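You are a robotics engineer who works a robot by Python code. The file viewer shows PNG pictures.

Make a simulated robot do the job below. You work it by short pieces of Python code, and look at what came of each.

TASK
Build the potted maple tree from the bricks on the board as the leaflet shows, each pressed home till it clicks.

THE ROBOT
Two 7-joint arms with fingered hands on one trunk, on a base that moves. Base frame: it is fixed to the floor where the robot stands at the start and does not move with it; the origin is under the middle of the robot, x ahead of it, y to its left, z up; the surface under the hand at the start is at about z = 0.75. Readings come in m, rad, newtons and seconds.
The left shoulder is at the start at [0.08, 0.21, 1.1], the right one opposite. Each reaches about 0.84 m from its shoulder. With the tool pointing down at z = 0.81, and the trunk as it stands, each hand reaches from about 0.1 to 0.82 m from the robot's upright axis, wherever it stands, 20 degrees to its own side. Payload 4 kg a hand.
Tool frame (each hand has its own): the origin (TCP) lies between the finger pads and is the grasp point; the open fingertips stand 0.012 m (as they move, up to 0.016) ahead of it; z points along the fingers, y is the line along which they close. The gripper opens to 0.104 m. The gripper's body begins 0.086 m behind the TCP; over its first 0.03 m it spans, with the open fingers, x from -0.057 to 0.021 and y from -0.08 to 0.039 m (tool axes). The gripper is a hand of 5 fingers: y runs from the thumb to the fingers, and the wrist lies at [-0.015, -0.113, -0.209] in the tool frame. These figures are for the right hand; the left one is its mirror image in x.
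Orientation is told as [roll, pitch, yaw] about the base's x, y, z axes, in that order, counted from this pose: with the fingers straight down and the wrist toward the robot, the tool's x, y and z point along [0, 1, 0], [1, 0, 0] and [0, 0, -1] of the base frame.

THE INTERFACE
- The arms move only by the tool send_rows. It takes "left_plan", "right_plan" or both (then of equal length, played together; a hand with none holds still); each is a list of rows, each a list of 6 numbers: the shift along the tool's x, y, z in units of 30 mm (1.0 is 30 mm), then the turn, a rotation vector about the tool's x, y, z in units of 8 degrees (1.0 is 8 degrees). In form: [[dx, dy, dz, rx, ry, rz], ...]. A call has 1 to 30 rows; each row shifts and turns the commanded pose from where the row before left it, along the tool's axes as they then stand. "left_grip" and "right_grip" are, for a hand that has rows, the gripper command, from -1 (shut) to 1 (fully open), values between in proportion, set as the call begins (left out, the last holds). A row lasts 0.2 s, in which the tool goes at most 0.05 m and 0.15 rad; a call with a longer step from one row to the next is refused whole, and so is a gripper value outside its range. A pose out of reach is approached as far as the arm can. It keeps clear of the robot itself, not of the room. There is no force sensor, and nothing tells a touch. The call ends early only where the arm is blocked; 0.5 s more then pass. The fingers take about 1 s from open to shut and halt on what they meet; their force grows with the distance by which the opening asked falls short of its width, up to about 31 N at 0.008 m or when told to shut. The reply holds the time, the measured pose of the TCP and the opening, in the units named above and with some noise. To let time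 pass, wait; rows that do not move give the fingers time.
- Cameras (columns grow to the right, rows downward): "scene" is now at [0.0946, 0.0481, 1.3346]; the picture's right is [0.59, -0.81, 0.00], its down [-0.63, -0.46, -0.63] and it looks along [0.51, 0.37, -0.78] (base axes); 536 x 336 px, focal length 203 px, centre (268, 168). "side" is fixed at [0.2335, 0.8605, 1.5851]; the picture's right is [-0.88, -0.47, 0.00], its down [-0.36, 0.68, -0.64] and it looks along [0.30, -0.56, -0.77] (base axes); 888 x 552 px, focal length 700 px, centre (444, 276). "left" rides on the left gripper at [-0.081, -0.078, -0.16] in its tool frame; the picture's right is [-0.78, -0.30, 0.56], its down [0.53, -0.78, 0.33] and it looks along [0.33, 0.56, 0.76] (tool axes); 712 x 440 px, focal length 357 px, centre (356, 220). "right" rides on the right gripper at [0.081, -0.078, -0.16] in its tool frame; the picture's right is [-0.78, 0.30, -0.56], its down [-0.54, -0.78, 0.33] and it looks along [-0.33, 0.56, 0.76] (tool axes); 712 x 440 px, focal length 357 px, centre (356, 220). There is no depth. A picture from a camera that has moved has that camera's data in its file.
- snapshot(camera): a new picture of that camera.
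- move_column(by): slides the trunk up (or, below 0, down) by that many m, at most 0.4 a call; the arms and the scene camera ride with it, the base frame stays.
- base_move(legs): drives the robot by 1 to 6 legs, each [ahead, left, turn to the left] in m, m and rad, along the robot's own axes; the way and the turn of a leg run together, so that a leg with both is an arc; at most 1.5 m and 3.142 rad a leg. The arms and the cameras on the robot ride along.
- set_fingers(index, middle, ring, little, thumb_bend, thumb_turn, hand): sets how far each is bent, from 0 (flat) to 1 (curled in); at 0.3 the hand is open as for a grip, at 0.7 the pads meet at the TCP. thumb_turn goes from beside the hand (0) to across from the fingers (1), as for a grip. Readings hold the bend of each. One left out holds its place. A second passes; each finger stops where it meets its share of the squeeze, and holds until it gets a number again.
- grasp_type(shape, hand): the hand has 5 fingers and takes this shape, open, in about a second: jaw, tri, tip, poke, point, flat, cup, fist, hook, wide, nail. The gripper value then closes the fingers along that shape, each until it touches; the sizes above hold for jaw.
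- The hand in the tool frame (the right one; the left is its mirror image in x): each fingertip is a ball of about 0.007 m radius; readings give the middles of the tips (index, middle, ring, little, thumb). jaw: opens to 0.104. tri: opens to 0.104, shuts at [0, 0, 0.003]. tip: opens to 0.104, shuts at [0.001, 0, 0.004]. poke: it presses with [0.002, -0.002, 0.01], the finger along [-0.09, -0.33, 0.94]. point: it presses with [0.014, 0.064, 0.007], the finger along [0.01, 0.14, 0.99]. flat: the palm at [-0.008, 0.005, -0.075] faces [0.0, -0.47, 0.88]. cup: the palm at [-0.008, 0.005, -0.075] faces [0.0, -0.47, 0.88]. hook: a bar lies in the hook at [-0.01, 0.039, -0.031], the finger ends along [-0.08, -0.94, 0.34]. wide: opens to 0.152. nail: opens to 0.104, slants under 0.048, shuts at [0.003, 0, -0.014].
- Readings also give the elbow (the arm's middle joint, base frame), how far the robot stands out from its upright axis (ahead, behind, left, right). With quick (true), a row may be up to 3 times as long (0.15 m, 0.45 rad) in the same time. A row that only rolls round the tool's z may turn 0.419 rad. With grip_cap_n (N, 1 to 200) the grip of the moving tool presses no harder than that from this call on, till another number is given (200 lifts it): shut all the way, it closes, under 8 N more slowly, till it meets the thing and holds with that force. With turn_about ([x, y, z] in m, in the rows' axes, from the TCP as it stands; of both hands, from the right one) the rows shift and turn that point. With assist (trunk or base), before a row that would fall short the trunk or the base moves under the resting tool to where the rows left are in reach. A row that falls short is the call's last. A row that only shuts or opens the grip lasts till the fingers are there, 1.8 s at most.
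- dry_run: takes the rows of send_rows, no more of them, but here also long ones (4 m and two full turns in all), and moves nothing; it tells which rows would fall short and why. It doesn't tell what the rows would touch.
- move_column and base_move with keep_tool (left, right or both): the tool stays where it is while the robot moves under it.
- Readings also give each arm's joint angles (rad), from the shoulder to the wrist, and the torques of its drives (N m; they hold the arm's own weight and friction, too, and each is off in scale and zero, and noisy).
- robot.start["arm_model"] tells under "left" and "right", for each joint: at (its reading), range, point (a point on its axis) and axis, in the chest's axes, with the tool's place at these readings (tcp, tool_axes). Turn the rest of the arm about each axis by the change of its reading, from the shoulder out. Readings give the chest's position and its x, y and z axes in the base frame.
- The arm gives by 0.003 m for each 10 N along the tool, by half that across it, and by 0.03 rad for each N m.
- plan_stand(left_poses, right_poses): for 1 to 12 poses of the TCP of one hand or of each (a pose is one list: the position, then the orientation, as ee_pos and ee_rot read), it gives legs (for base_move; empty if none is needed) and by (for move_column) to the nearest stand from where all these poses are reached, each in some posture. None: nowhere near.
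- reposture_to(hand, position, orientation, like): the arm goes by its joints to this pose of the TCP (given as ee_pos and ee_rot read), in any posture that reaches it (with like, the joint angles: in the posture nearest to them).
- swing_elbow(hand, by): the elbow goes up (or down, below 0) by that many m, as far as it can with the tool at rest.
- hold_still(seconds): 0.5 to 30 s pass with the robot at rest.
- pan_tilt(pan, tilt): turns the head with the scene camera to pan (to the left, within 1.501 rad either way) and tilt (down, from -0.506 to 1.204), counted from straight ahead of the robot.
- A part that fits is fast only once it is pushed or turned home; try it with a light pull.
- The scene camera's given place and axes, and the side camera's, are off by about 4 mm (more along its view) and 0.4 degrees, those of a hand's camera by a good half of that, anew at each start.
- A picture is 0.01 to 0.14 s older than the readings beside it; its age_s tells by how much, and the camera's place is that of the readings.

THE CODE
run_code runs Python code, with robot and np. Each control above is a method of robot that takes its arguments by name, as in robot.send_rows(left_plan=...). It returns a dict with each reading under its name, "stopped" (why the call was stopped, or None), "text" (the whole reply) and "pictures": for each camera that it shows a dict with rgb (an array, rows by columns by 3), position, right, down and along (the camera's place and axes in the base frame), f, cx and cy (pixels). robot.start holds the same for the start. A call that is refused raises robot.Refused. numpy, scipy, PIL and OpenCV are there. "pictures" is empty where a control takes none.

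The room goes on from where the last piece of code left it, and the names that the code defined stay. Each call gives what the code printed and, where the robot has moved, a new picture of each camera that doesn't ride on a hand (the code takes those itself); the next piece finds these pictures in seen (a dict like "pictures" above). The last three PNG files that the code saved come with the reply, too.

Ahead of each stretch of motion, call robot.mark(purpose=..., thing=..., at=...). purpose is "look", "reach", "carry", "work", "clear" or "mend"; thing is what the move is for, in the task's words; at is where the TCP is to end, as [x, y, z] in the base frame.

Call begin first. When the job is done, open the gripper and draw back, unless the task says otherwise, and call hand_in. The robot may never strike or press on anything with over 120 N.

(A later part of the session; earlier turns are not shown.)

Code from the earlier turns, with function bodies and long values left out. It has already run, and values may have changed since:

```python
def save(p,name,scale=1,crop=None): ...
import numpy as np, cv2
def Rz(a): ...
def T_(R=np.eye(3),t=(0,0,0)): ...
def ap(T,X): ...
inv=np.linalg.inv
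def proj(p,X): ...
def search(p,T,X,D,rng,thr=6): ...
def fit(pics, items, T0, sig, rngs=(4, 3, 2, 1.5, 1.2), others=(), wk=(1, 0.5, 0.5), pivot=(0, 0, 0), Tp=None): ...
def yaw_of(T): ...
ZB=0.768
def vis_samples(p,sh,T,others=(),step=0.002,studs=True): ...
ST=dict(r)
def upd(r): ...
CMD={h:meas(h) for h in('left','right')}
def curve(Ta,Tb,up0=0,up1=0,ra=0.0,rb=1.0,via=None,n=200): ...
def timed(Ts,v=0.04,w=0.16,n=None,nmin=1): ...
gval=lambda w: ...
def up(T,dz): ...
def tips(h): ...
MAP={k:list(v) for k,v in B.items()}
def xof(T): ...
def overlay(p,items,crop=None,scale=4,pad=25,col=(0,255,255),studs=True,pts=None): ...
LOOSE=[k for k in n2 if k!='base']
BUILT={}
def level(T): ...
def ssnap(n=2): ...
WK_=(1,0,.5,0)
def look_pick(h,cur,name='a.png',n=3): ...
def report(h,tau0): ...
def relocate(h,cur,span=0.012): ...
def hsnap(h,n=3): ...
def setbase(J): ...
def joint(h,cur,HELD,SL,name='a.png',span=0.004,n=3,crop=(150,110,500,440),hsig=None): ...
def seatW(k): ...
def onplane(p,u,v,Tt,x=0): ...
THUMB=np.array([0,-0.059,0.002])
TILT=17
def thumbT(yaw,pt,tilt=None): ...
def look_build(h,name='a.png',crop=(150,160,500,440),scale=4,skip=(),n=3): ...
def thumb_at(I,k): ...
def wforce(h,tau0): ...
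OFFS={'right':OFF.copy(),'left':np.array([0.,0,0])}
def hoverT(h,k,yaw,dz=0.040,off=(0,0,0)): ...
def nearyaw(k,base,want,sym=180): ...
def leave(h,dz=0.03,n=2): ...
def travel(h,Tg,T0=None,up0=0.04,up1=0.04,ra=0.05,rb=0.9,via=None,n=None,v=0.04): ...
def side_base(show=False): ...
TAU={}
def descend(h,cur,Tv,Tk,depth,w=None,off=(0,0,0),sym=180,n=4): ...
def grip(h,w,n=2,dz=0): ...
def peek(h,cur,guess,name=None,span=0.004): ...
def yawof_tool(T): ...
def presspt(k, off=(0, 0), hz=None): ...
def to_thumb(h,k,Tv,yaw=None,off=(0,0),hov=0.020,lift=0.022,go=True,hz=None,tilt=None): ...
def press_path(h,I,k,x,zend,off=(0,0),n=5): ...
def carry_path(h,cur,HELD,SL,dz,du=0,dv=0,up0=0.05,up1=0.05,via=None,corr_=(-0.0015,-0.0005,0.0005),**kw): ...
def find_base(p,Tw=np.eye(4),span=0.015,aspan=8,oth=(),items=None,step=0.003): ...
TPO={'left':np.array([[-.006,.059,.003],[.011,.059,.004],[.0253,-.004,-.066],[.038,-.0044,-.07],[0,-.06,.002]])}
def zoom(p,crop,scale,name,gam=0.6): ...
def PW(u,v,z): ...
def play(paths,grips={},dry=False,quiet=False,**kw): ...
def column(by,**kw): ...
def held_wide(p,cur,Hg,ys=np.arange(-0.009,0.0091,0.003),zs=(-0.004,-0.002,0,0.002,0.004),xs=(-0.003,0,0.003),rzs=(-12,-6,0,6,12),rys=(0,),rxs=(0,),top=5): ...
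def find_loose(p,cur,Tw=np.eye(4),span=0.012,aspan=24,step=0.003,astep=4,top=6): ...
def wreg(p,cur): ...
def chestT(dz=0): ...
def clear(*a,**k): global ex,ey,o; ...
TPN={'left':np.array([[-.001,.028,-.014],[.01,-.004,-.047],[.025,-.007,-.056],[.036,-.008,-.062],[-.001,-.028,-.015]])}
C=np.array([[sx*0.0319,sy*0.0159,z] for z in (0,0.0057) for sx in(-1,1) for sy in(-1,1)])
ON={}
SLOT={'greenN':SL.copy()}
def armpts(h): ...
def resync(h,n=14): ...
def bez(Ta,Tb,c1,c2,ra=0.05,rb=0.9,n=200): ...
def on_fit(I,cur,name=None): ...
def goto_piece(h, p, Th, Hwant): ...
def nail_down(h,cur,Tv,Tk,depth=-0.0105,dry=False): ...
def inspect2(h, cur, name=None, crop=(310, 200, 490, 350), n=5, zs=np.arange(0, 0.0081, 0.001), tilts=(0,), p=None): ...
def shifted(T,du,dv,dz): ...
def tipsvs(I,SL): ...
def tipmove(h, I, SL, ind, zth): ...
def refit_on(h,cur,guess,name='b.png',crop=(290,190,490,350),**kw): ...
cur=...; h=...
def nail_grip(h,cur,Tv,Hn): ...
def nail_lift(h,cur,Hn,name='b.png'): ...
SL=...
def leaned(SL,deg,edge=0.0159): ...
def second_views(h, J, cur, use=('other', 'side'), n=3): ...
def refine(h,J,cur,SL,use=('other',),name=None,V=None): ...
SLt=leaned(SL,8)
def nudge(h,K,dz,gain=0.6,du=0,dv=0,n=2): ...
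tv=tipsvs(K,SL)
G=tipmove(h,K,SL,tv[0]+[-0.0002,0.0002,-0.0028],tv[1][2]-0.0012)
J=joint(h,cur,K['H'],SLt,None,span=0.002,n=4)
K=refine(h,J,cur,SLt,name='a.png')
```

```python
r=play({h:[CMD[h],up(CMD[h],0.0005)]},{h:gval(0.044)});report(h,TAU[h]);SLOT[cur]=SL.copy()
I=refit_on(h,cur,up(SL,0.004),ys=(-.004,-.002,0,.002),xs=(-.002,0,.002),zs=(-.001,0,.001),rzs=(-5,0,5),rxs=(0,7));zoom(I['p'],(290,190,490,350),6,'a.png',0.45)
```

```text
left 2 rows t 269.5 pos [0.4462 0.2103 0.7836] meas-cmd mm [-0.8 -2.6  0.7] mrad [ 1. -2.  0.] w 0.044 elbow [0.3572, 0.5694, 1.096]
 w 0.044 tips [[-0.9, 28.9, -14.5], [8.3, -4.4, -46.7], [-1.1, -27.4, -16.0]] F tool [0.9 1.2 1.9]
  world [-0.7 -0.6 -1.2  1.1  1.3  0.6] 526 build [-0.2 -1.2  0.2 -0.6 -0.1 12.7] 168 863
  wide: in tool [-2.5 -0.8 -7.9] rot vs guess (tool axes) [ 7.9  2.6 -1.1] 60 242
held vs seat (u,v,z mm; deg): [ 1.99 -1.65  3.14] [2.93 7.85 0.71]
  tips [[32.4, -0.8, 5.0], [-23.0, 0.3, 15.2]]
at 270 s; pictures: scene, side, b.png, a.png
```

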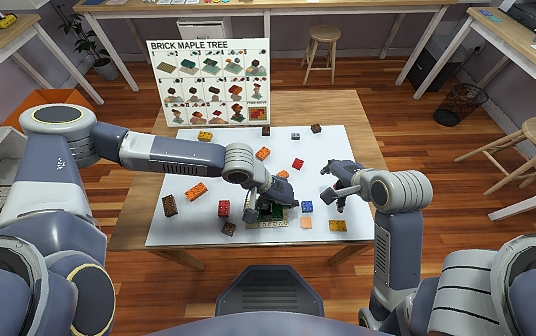

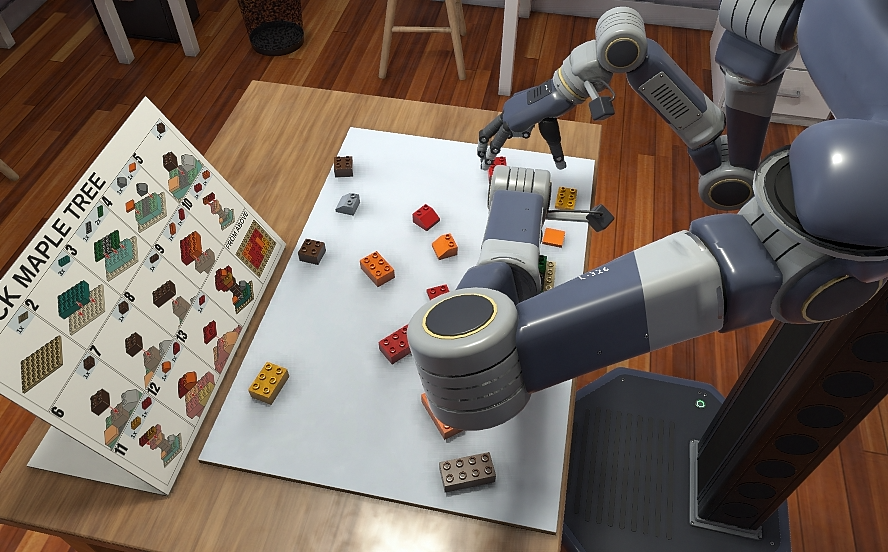

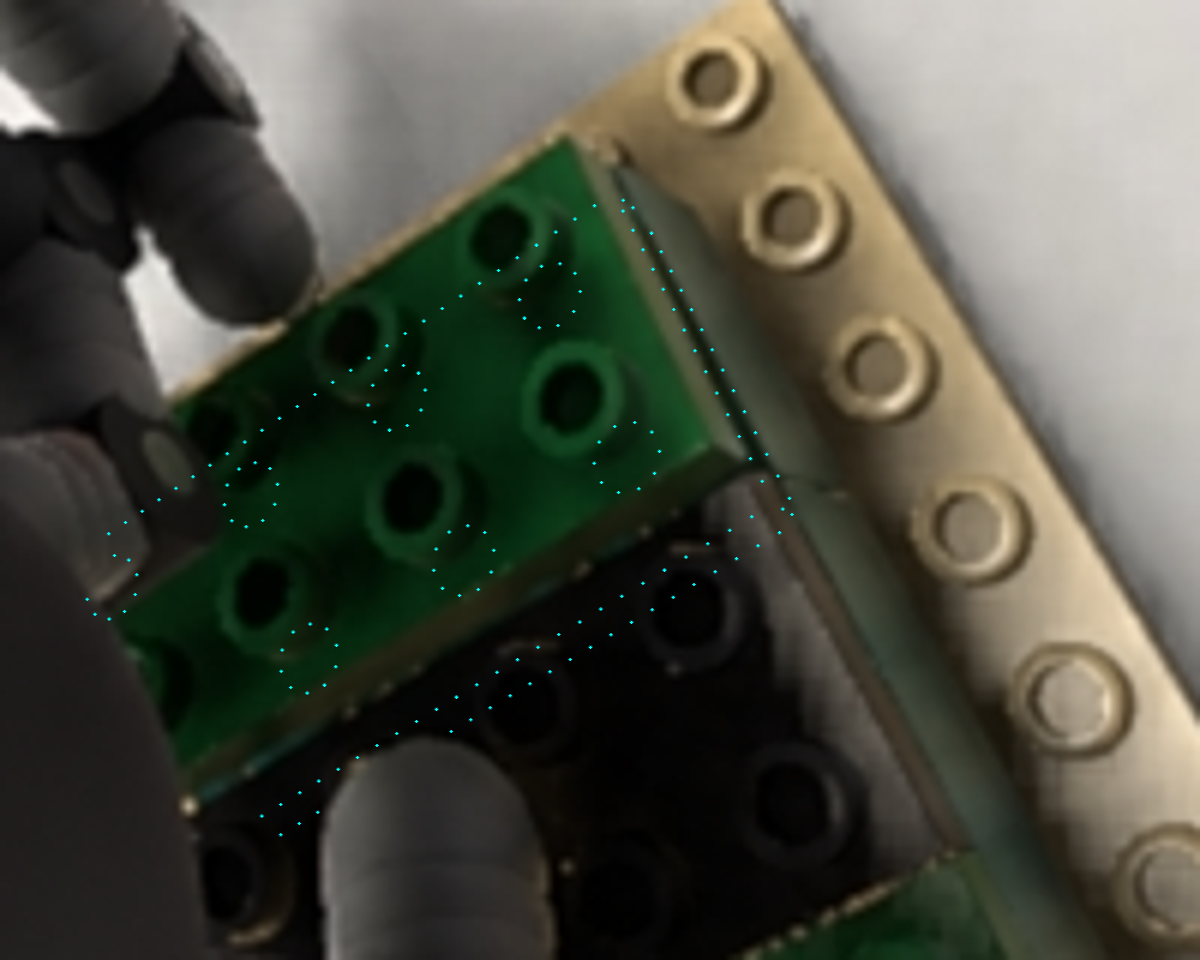

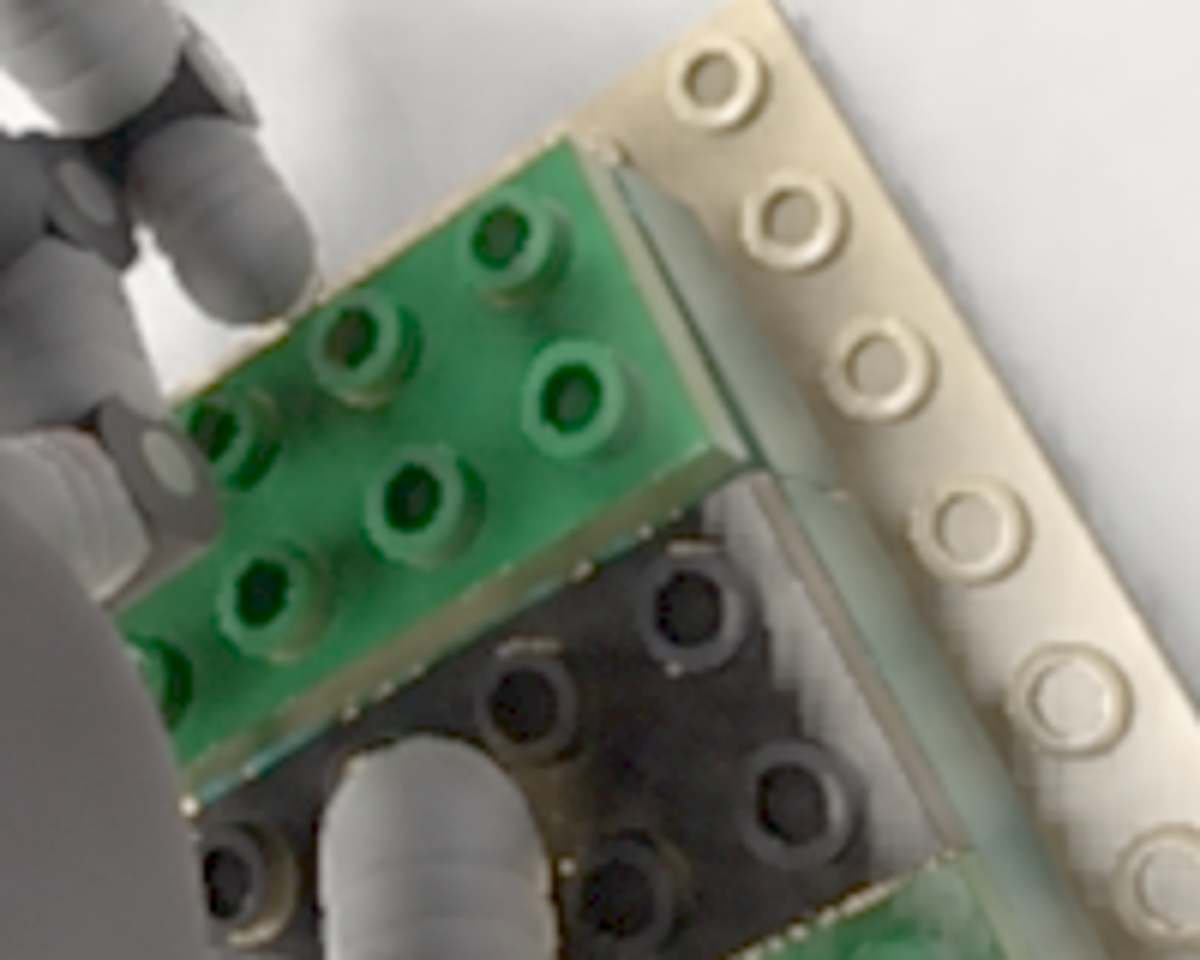

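```python
def rebase(p,Tw,span=0.012,aspan=4,step=0.002,skip=()):
    items=[(MAP['base'][0],np.eye(4))]+[(MAP[k][0],T) for k,T in BUILT.items() if k not in skip]
    Tb=Tw@MAP['base'][1];Xs=[];Ds=[];oth=[(MAP[k][0],Tb@BUILT[k]) for k in skip]
    for i,(s_,t) in enumerate(items):
        X,D,Kk=vis_samples(p,s_,Tb@t,[(s2,Tb@t2) for j,(s2,t2) in enumerate(items) if j!=i]+oth);m=(Kk==0)|(Kk==2)
        Xs.append(ap(t,X[m]));Ds.append(D[m]@t[:3,:3].T)
    X=np.concatenate(Xs);D=np.concatenate(Ds);k=max(1,len(X)//200);X=X[::k];D=D[::k];res=[]
    for a in np.arange(-aspan,aspan+1e-9,2):
        for du in np.arange(-span,span+1e-9,step):
            for dv in np.arange(-span,span+1e-9,step):
                T=Tb@T_(Rz(np.radians(a)),(du,dv,0));q,n,w=search(p,T,X,D,2.5)
                rr=((proj(p,ap(T,X))-q)*n).sum(1);res.append(((w*np.exp(-rr**2/3)).mean(),a,du,dv))
    res.sort(reverse=True);best=None
    for sc,a,du,dv in res[:4]:
        T,i=fit([p],items,Tb@T_(Rz(np.radians(a)),(du,dv,0)),(.004,.004,.00005,.0002,.0002,.04),(4,3,2,1.5,1.2),others=oth,wk=WK_)
        if best is None or i['good']>best[1]['good']:best=(T,i)
    T,i=best;print('  base moved',np.round(xof(inv(Tb)@T)*1000,1),i['good'],i['n'])
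    T=level(inv(Tw)@T);T[2,3]=ZB;MAP['base'][1]=T
rebase(I['p'],I['Tw'],skip=(cur,))
I=refit_on(h,cur,up(leaned(SL,7),0.0025),ys=(-.002,0,.002),xs=(-.002,0,.002),zs=(-.001,0,.001),rzs=(0,),rxs=(-5,0,5))
K=refine(h,dict(I),cur,SL,name='a.png');print(np.round(ap(inv(K['Tb']@T_(t=SL[:3,3]))@K['Th'],C[:4])*1000,1))
```

```text
base moved [ 8.  -1.6  0.  -0.   0.  -1.3] 437 923
  world [-0.7 -0.6 -1.2  1.1  1.3  0.6] 523 build [ 0.  -0.1  0.3  0.2  0.6  0.2] 457 863
  wide: in tool [ -2.    5.1 -10.5] rot vs guess (tool axes) [ 0.6  0.6 -0.1] 141 242
held vs seat (u,v,z mm; deg): [ 0.08 -0.27  4.77] [0.57 7.6  0.02]
  tips [[24.2, 0.5, 5.0], [-31.2, 0.9, 15.1]]
   other [-0.1  0.1  0.2 -0.4 -0.6  0.5] 794 build [ 0.1  0.   0.1 -0.  -0.   0.2] 120 232
   [(-3, 130), (-2, 142), (-1, 149), (0, 73), (1, 64), (2, 85), (3, 76), (4, 75)]
  multi 149 308 sd [ 0.16  0.15  0.28 13.55 15.72  7.73] in tool [ -1.9   5.1 -10.7]
held vs seat (u,v,z mm; deg): [ 0.03 -0.26  4.91] [0.83 7.72 0.08]
[[-15.7  31.6   7.5]
 [ 15.8  31.7   3.2]
 [-15.7 -32.2   6.6]
 [ 15.8 -32.1   2.3]]
at 270 s; pictures: b.png, a.png
```

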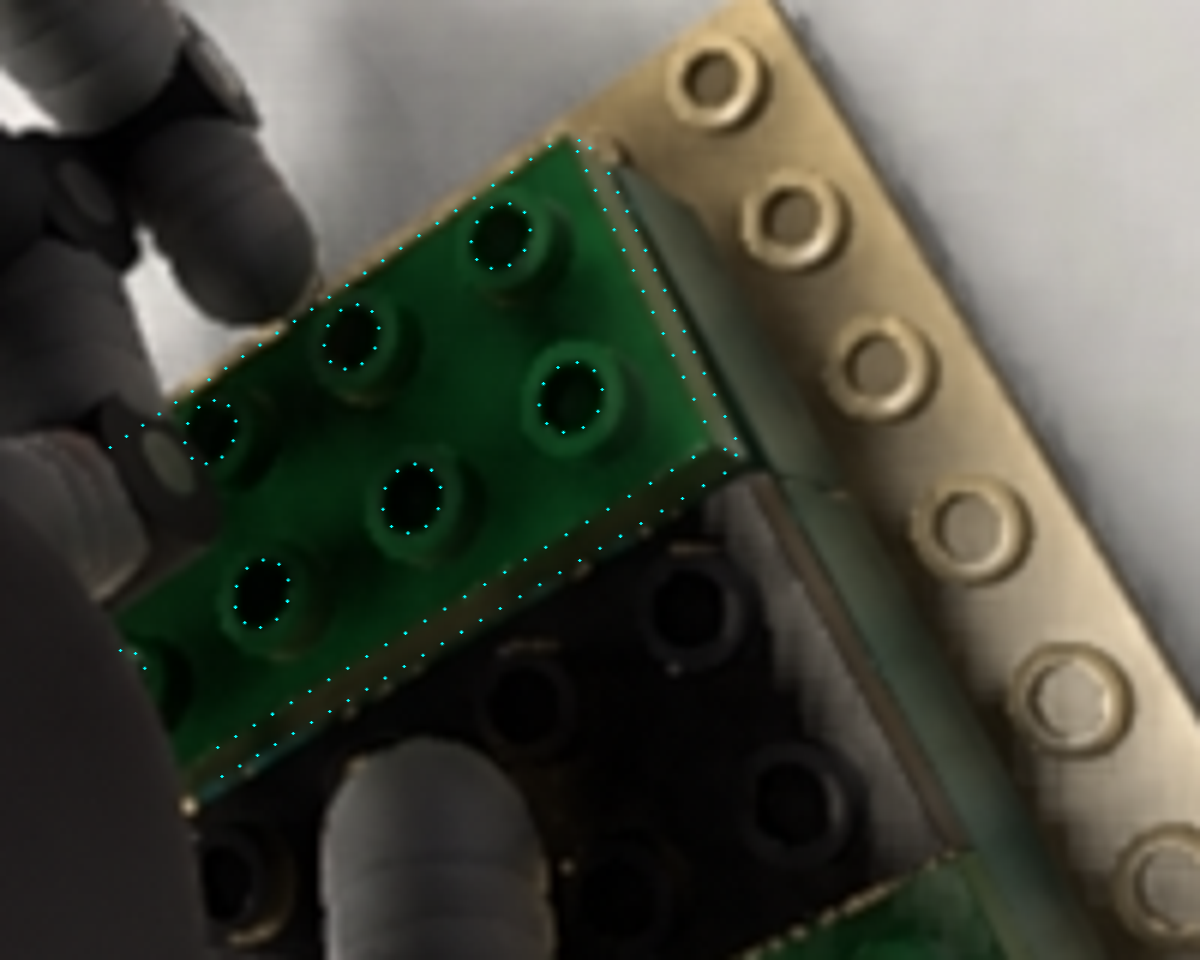

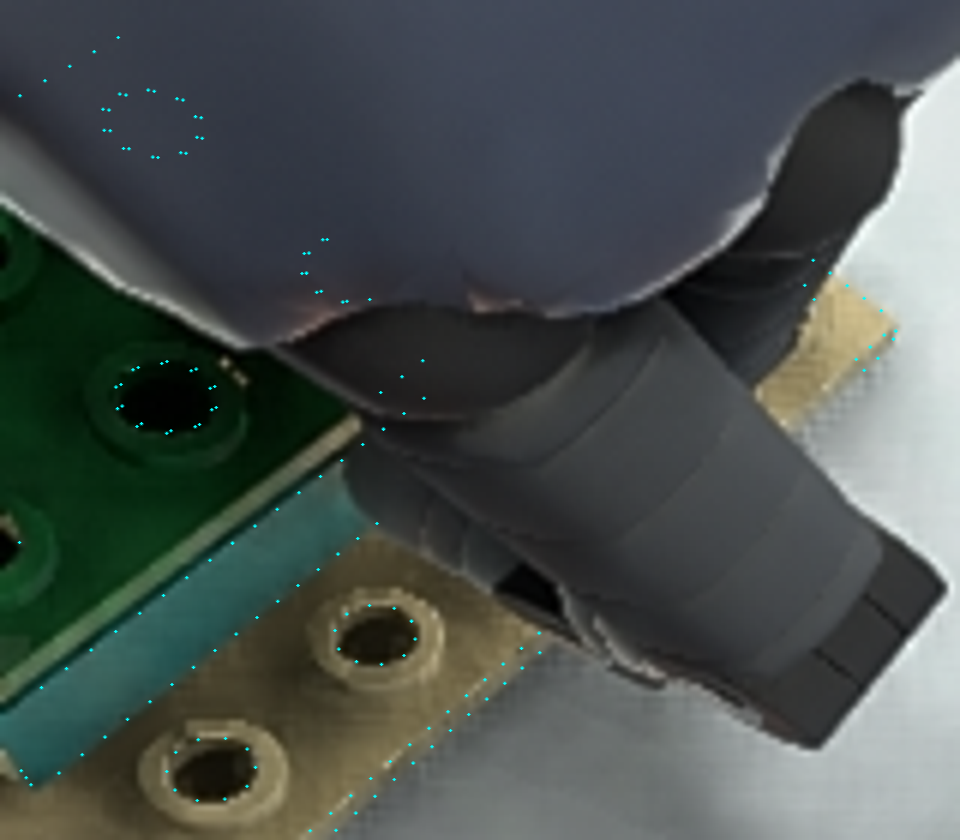

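```python
import inspect as _ins
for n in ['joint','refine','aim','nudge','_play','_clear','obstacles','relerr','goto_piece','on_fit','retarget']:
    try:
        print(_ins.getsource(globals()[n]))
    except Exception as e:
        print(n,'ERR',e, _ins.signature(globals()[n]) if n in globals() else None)
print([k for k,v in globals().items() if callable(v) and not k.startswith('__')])
s=ssnap(1);save(s['rgb'],'s.png')
pl=hsnap('left',2);save(pl['rgb'],'l.png')
pr=hsnap('right',2);save(pr['rgb'],'r.png')
```

```text
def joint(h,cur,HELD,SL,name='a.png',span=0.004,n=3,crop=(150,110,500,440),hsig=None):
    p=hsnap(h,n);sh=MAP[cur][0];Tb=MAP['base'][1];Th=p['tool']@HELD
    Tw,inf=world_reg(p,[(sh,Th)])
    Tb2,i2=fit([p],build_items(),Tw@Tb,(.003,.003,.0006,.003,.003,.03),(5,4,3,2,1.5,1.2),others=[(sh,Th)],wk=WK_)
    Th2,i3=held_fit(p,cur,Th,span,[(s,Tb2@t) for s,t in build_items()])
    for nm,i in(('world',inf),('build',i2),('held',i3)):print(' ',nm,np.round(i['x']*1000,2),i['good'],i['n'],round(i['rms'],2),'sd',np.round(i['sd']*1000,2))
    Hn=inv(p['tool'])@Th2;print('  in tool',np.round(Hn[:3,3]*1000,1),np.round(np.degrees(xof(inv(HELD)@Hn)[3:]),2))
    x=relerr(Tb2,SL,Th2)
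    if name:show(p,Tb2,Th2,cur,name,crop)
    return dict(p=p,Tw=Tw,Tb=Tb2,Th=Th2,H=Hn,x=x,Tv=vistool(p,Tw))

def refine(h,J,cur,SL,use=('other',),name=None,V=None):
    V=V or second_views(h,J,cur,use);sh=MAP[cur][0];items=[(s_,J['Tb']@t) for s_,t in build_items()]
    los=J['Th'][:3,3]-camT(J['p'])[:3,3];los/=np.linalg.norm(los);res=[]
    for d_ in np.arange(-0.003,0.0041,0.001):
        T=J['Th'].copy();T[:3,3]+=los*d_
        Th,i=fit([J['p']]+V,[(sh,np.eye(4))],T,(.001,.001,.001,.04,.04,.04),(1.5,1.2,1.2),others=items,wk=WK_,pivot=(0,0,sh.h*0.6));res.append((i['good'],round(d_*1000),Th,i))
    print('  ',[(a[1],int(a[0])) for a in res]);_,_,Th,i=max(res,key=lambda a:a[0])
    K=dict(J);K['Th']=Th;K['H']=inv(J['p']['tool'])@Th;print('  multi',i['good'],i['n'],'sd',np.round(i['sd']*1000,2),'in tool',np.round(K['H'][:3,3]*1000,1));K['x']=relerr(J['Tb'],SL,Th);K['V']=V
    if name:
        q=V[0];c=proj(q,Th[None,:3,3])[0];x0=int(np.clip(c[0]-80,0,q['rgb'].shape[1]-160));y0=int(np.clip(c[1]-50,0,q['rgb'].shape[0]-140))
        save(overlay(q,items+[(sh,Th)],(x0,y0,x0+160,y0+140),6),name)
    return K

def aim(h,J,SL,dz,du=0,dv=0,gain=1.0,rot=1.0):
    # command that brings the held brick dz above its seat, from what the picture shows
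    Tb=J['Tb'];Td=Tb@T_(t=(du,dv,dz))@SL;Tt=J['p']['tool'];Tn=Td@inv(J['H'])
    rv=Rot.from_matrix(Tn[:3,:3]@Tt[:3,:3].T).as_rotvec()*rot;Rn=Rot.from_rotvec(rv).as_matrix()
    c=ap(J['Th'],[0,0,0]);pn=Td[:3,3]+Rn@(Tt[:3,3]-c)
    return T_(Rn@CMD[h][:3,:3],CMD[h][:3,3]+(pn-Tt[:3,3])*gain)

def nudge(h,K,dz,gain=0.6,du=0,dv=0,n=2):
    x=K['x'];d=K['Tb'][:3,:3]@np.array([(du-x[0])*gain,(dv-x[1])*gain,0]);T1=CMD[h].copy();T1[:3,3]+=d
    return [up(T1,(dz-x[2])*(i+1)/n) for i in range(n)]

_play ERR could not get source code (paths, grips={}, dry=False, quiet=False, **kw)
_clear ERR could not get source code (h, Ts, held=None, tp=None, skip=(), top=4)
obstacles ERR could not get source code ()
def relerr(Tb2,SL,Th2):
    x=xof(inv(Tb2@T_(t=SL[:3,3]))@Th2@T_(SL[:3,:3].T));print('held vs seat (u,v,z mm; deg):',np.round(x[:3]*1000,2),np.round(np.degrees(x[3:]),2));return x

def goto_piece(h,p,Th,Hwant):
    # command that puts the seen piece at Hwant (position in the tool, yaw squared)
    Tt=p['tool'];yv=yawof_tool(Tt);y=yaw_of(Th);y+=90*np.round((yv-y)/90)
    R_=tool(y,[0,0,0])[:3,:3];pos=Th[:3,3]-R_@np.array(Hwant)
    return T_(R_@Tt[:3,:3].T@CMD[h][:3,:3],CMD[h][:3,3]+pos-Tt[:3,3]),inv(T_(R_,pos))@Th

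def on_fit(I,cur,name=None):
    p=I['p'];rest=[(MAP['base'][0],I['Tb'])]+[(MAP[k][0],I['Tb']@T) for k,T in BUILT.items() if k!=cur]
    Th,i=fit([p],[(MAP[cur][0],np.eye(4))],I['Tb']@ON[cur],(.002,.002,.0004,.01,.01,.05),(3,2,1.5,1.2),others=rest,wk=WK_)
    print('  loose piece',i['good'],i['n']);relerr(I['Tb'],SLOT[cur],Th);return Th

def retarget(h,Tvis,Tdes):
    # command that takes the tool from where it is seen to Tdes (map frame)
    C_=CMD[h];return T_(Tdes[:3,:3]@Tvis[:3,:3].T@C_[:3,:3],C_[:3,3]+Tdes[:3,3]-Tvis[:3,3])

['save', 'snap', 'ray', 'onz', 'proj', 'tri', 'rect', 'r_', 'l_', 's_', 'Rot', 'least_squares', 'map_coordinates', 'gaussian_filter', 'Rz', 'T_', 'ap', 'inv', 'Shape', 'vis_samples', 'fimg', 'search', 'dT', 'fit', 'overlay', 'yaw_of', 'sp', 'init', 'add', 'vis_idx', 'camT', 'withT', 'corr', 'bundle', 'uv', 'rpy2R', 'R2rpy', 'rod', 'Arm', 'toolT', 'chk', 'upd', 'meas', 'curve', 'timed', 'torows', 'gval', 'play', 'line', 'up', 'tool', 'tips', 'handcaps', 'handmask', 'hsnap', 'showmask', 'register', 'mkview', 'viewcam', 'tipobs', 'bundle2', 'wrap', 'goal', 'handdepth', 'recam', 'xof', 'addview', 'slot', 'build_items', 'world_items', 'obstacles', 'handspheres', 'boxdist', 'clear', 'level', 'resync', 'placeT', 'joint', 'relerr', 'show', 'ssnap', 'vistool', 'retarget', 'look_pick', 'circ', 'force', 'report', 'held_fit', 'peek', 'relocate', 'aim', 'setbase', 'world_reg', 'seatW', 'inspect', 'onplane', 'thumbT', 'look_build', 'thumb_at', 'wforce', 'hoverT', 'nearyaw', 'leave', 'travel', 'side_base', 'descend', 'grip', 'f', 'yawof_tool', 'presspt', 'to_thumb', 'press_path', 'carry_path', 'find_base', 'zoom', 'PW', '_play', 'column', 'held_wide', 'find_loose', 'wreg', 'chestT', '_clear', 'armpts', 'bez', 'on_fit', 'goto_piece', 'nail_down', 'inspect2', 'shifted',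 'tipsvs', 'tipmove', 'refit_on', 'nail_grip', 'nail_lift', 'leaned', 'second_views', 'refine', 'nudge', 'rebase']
at 270 s; pictures: s.png, l.png, r.png
```

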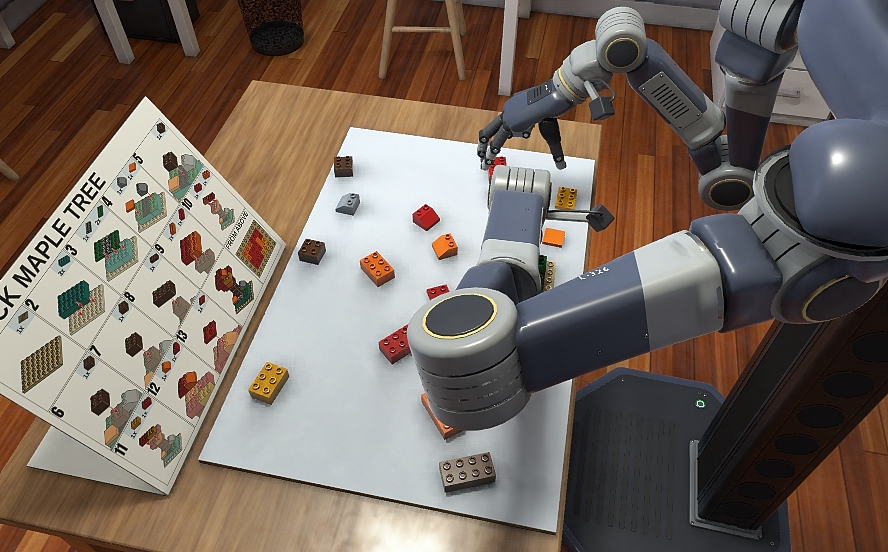

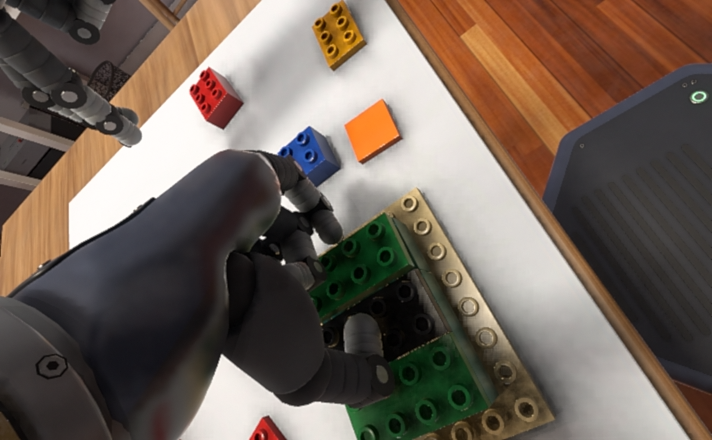

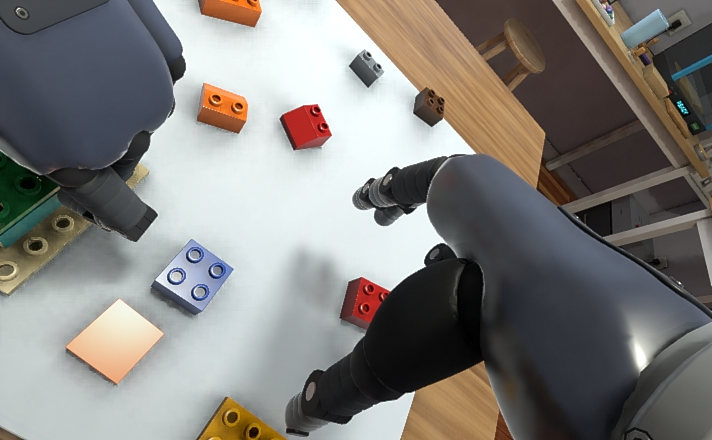

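```python
h='left';cur='greenF';BUILT[cur]=SLOT[cur].copy();ON.pop(cur,None)
T0=CMD[h]
pa=[shifted(T0,0.0025,0,0.001),shifted(T0,0.0045,0,0.004),shifted(T0,0.005,0,0.012),shifted(T0,0.005,0,0.026),shifted(T0,0.006,0,0.040)]
robot.mark(purpose='clear',thing='green plate',at=pa[-1][:3,3].tolist())
r=play({h:pa})
I=inspect2(h,cur,'a.png',crop=(260,180,500,380),tilts=(0,4,8,-4))
save(I['p']['rgb'],'l.png')
```

```text
left 5 rows t 271.2 pos [0.4488 0.2065 0.8239] meas-cmd mm [-0.1 -0.7  1. ] mrad [ 1. -2.  0.] w 0.0441 elbow [0.3627, 0.572, 1.1169]
  build [1.1 0.5 0.3 0.1 0.6 2. ] 570 1073 | piece 108 280 sd [ 0.3   0.29  0.77 19.94 13.06  6.64]
held vs seat (u,v,z mm; deg): [ 0.1  -0.34  4.52] [ 0.17  0.83 -0.26]
at 271 s; pictures: scene, side, a.png, l.png
```

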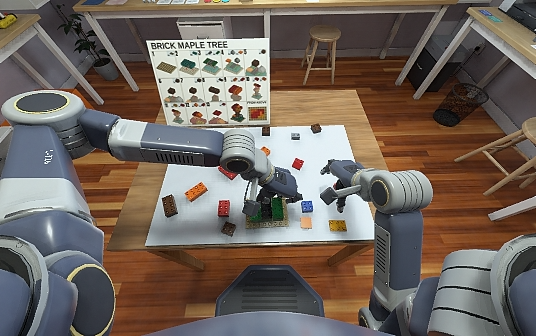

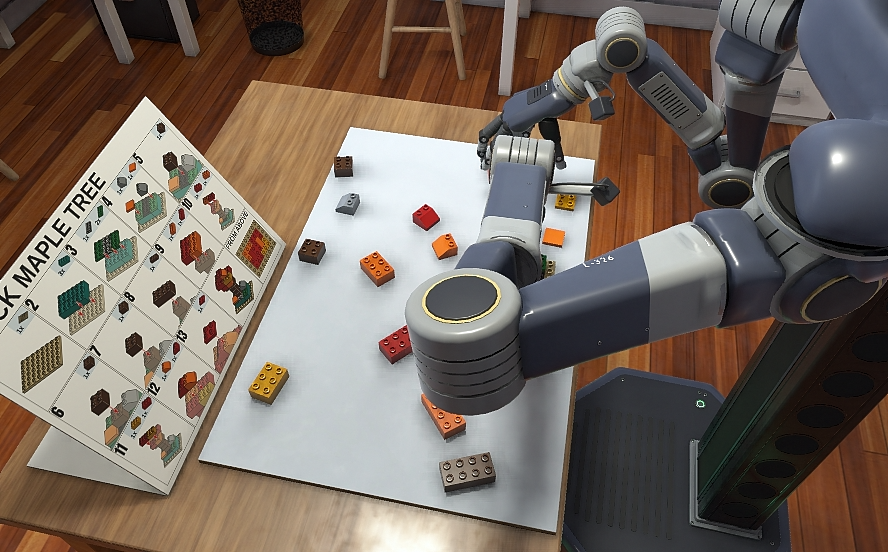

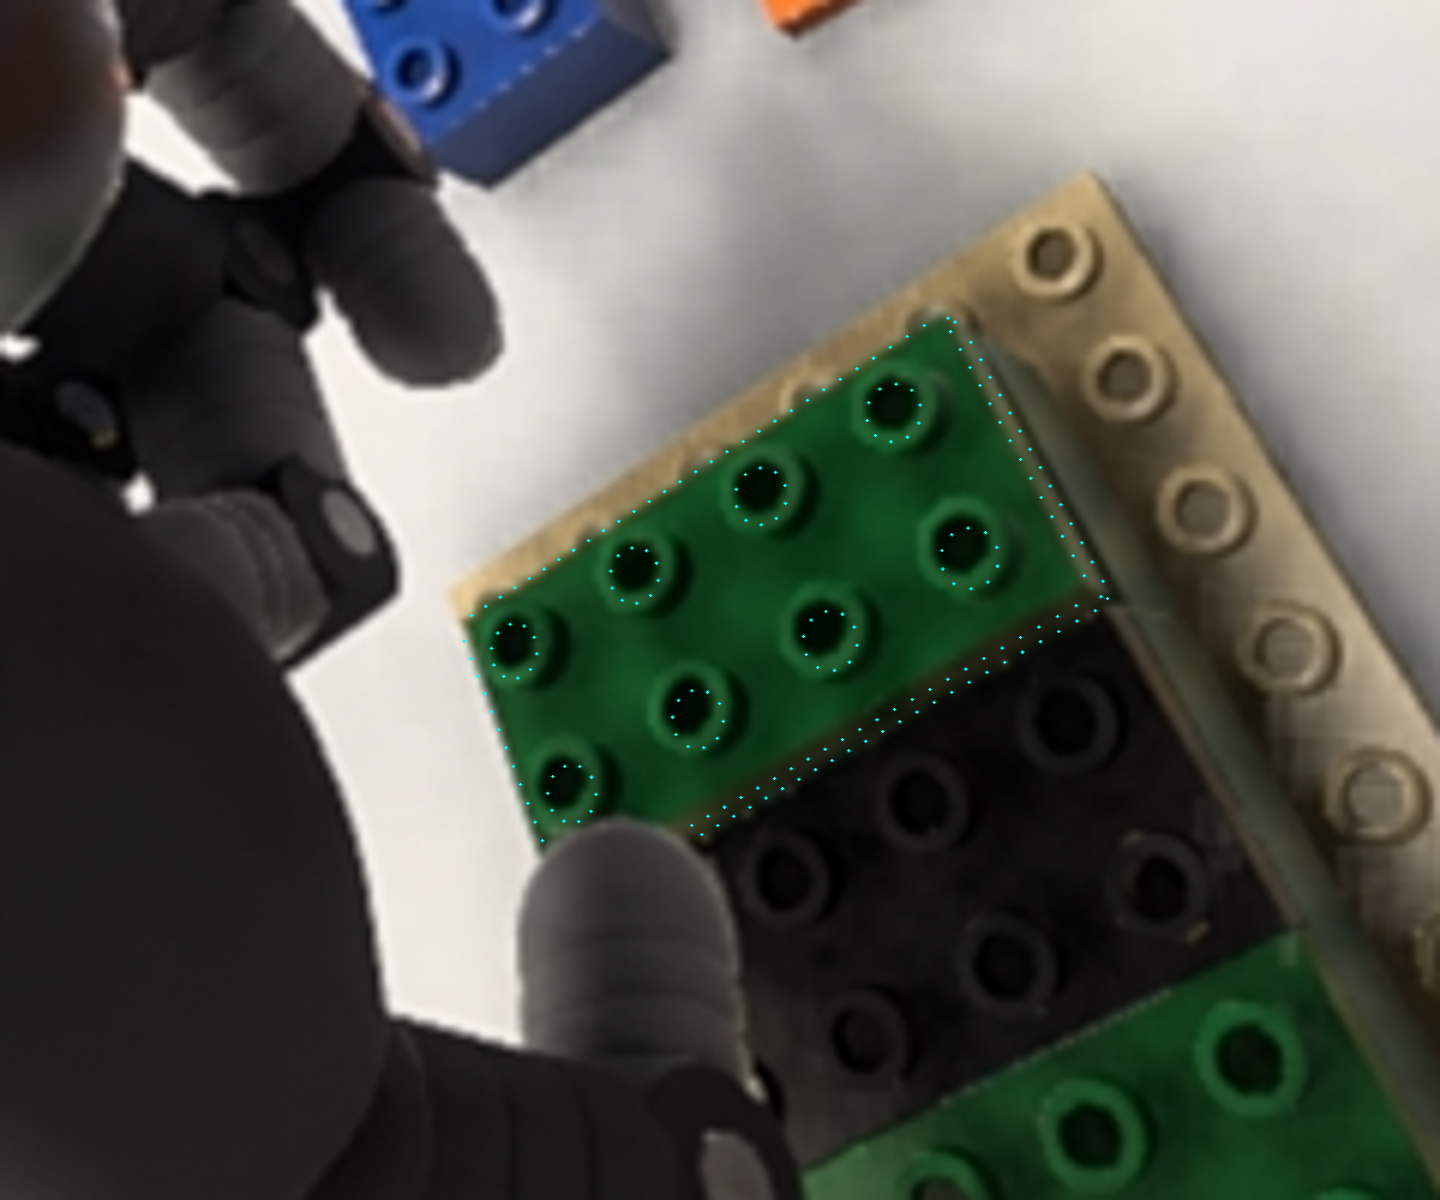

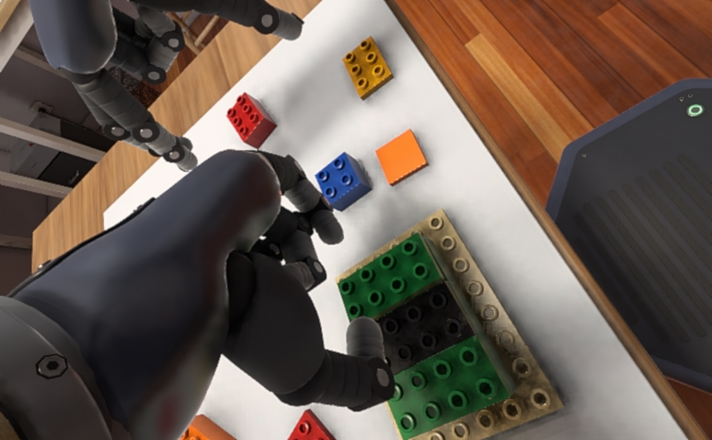

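```python
setbase(I);Iv=I
yb=yaw_of(MAP['base'][1]);print('base yaw',yb, 'TILT',TILT,'THUMB',THUMB,'OFFS',OFFS)
print({k:(np.round(ap(inv(MAP['base'][1]),MAP[k][1][:3,3])[:2]*1000).tolist(),round((yaw_of(MAP[k][1])-yb+180)%360-180,1)) for k in LOOSE})
print(vars(MAP['grey'][0]).keys());print(TPO['right'] if isinstance(TPO,dict) else TPO)
for want in (87+18,-93+18):
    y=nearyaw('grey',90,want);print('grey yaw',y)
    G=hoverT('right','grey',y,0.05);pa=travel('right',G,up0=0.02,up1=0.03);play({'right':pa},dry=True);print(clear('right',pa,tp=TPO['right'],skip=()))
```

```text
base yaw -71.48130360307313 TILT 17 THUMB [ 0.    -0.059  0.002] OFFS {'right': array([-0.0005,  0.    ,  0.    ]), 'left': array([-0.0005,  0.    ,  0.    ])}
{'grey': ([130.0, 299.0], np.float64(83.9)), 'oslope': ([62.0, 126.0], np.float64(120.2)), 'rslope': ([119.0, 165.0], np.float64(-122.3)), 'tile': ([116.0, -42.0], np.float64(83.8)), 'brownR': ([215.0, 328.0], np.float64(104.2)), 'brownF': ([17.0, 327.0], np.float64(83.2)), 'brownN': ([-113.0, -47.0], np.float64(66.8)), 'brown24': ([-299.0, 37.0], np.float64(-68.0)), 'red24': ([-124.0, 152.0], np.float64(-42.9)), 'or24': ([-223.0, 80.0], np.float64(38.5)), 'or23': ([-0.0, 219.0], np.float64(46.9)), 'red23R': ([251.0, 65.0], np.float64(12.2)), 'red23N': ([-130.0, 17.0], np.float64(-91.6)), 'yelR': ([207.0, -56.0], np.float64(-4.4)), 'yelF': ([-219.0, 317.0], np.float64(-12.6)), 'redpl': ([-30.0, 117.0], np.float64(117.9)), 'blue': ([126.0, 6.0], np.float64(89.7))}
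dict_keys(['nx', 'ny', 'kind', 'd', 'h', 'a', 'b', 'planes', 'E', 'Ln', 'studs'])
[[ 0.006   0.059   0.003 ]
 [-0.011   0.059   0.004 ]
 [-0.0253 -0.004  -0.066 ]
 [-0.038  -0.0044 -0.07  ]
 [-0.     -0.06    0.002 ]]
grey yaw 102.38105915275217
15 rows every row is in reach
right fingertips at the last pose, as now bent (base frame): [[0.741, 0.263, 0.809], [0.758, 0.266, 0.808], [0.788, 0.205, 0.867], [0.799, 0.207, 0.874], [0.775, 0.149, 0.81]]
[(25.5, 'brownR', 14.0), (38.6, 'brownF', 14.0), (41.7, 'grey', 14.0), (53.3, 'rslope', 6.75)]
grey yaw -77.61894084724783
18 rows every row is in reach
right fingertips at the last pose, as now bent (base frame): [[0.784, 0.151, 0.81], [0.766, 0.147, 0.809], [0.736, 0.208, 0.868], [0.725, 0.207, 0.875], [0.75, 0.264, 0.81]]
[(22.4, 'brownR', 17.0), (38.8, 'brownF', 17.0), (41.9, 'grey', 17.0), (49.1, 'rslope', 10.5)]
at 271 s; pictures: scene, side
```

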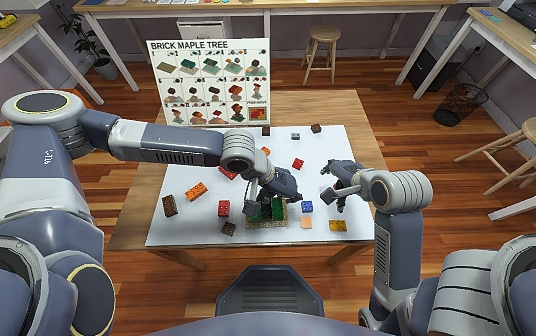

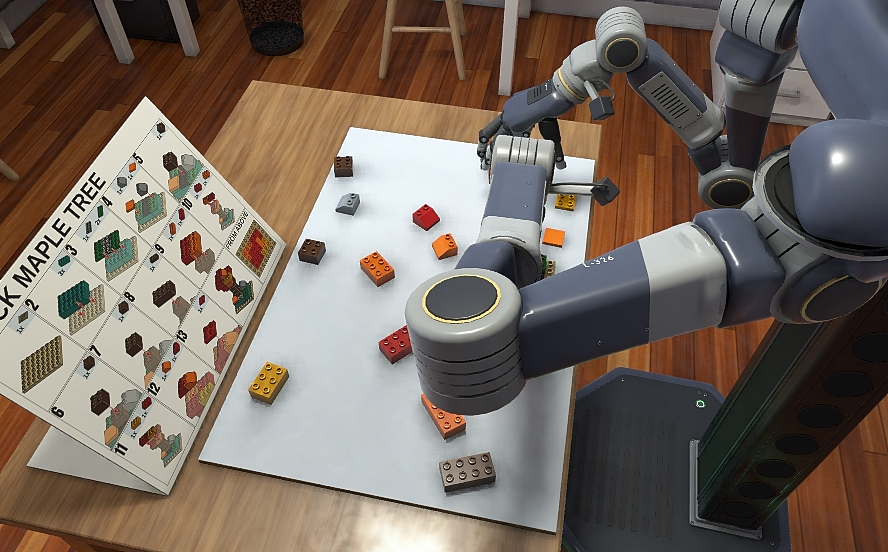

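```python
h='left';cur='greenF'
y=nearyaw('grey',90,105);Gr=hoverT('right','grey',y,0.05,off=(-0.003,0,0));par=travel('right',Gr,up0=0.01,up1=0.03)
Gl=thumbT(yb,presspt(cur,(0.0,0.0))+[0,0,0.028]);Gl[:3,3]-=(Iv['Tv'][:3,3]-CMD[h][:3,3])*np.array([.5,.5,0])
n=len(par);pl_=timed(curve(CMD[h],Gl,0.008,0.004,0.1,1.0),n=7);pal=[CMD[h]]*3+pl_+[Gl]*(n-10)
print(n,len(pal),np.round(ap(inv(MAP['base'][1]),Gl[:3,3])*1000,1),np.round(ap(inv(MAP['base'][1]),CMD[h][:3,3])*1000,1))
play({'right':par,'left':pal},dry=True);print(clear('left',pal,tp=TPN['left']),clear('left',[Gl],tp=TPO['left']))
print(np.round(TPN['left']*1000,1))
```

```text
15 15 [88.1  0.3 78.4] [29.8  2.8 60.2]
15 rows every row is in reach
left fingertips at the last pose, as now bent (base frame): [[0.472, 0.128, 0.863], [0.468, 0.17, 0.885], [0.481, 0.181, 0.893], [0.492, 0.187, 0.898], [0.454, 0.182, 0.847]]
right fingertips at the last pose, as now bent (base frame): [[0.738, 0.262, 0.809], [0.755, 0.265, 0.808], [0.785, 0.204, 0.867], [0.796, 0.206, 0.874], [0.772, 0.148, 0.81]]
[(28.6, 'greenF', 0.75), (34.6, 'tealA2', 0.75), (36.0, 'black', 0.0), (40.8, 'greenN', 0.75)] [(15.7, 'greenF', 0.0), (20.1, 'black', 0.0), (22.0, 'tealA2', 0.0), (25.7, 'tealB2', 0.0)]
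[[ -1.  28. -14.]
 [ 10.  -4. -47.]
 [ 25.  -7. -56.]
 [ 36.  -8. -62.]
 [ -1. -28. -15.]]
at 271 s; pictures: scene, side
```

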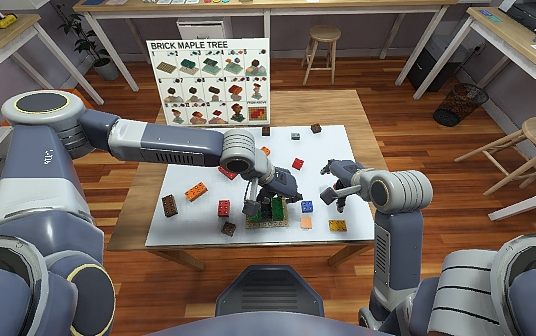

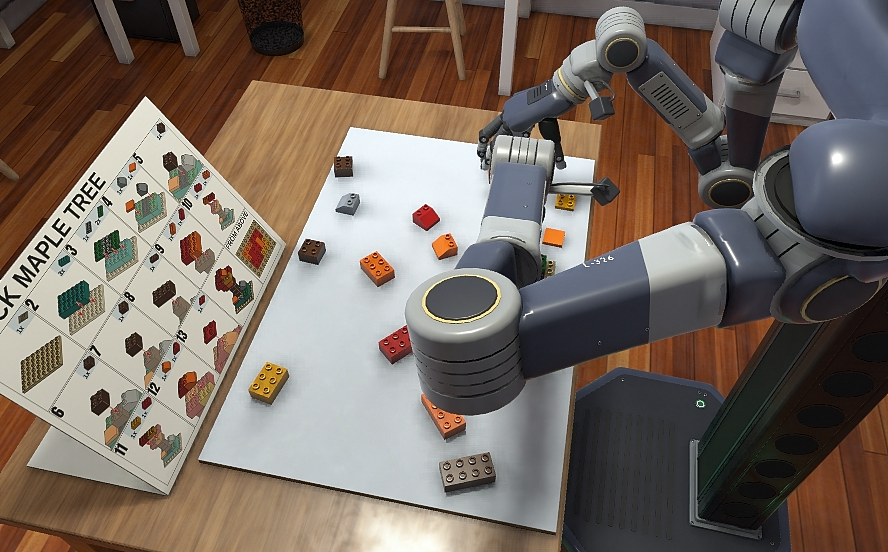

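```python
robot.mark(purpose='reach',thing='green plate (left thumb) and grey slope (right hand)',at=Gl[:3,3].tolist())
r=play({'right':par,'left':pal},{'right':gval(0.062)})
r=robot.grasp_type(shape='tri',hand='left');upd(r)
I=inspect2('left',cur,'a.png',crop=(260,200,520,420));x=thumb_at(I,cur)
print(np.round(tips('right')*1000,1),ST['right_gripper_width'],np.round(tips('left')*1000,1))
pg,Tvg,Tkg,ig=look_pick('right','grey','b.png')
```

```text
right 15 rows t 276.2 pos [0.7592 0.2065 0.8132] meas-cmd mm [-0.3  0.6  0.5] mrad [-4.  0.  5.] w 0.0629 elbow [0.5085, 0.0124, 0.9901]
left 15 rows t 276.2 pos [0.4656 0.1509 0.8425] meas-cmd mm [ 0.5 -0.2  1.4] mrad [ 5. -4. -5.] w 0.0441 elbow [0.3222, 0.5951, 1.0508]
  build [-1.9  0.  -0.  -0.3  0.  -0.6] 79 156 | piece 50 151 sd [ 0.33  0.39  0.8  23.68 13.06  8.91]
held vs seat (u,v,z mm; deg): [ 0.02 -0.17  4.72] [ 0.43  0.76 -0.55]
  thumb vs seat [ 4.7 -0.3 36.2]
[[  8.4  38.2   3.6]
 [ -8.8  37.7   3.7]
 [-24.2  -6.6 -54.4]
 [-36.6  -8.  -61.5]
 [ -0.1 -39.1   3.1]] 0.0629 [[ -8.5  53.7   3.5]
 [  9.2  51.9   4.7]
 [ 24.8  -7.3 -56.2]
 [ 37.1  -8.8 -62.2]
 [ -1.3 -57.6   1.3]]
world [ 0.49  0.96 -0.48  1.03  0.37  0.21] 646 860 0.22
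brick [-0.16  0.04  0.02 -0.03  0.03 -1.62] 127 159 0.27 sd [0.13 0.15 0.2  1.98 1.97 7.59]
vis-cmd [-0.1  0.6 -0.2] [-2.7 -1.   2.5] brick in tool [-2.3 -0.3 49.7]
at 284 s; pictures: scene, side, a.png, b.png
```

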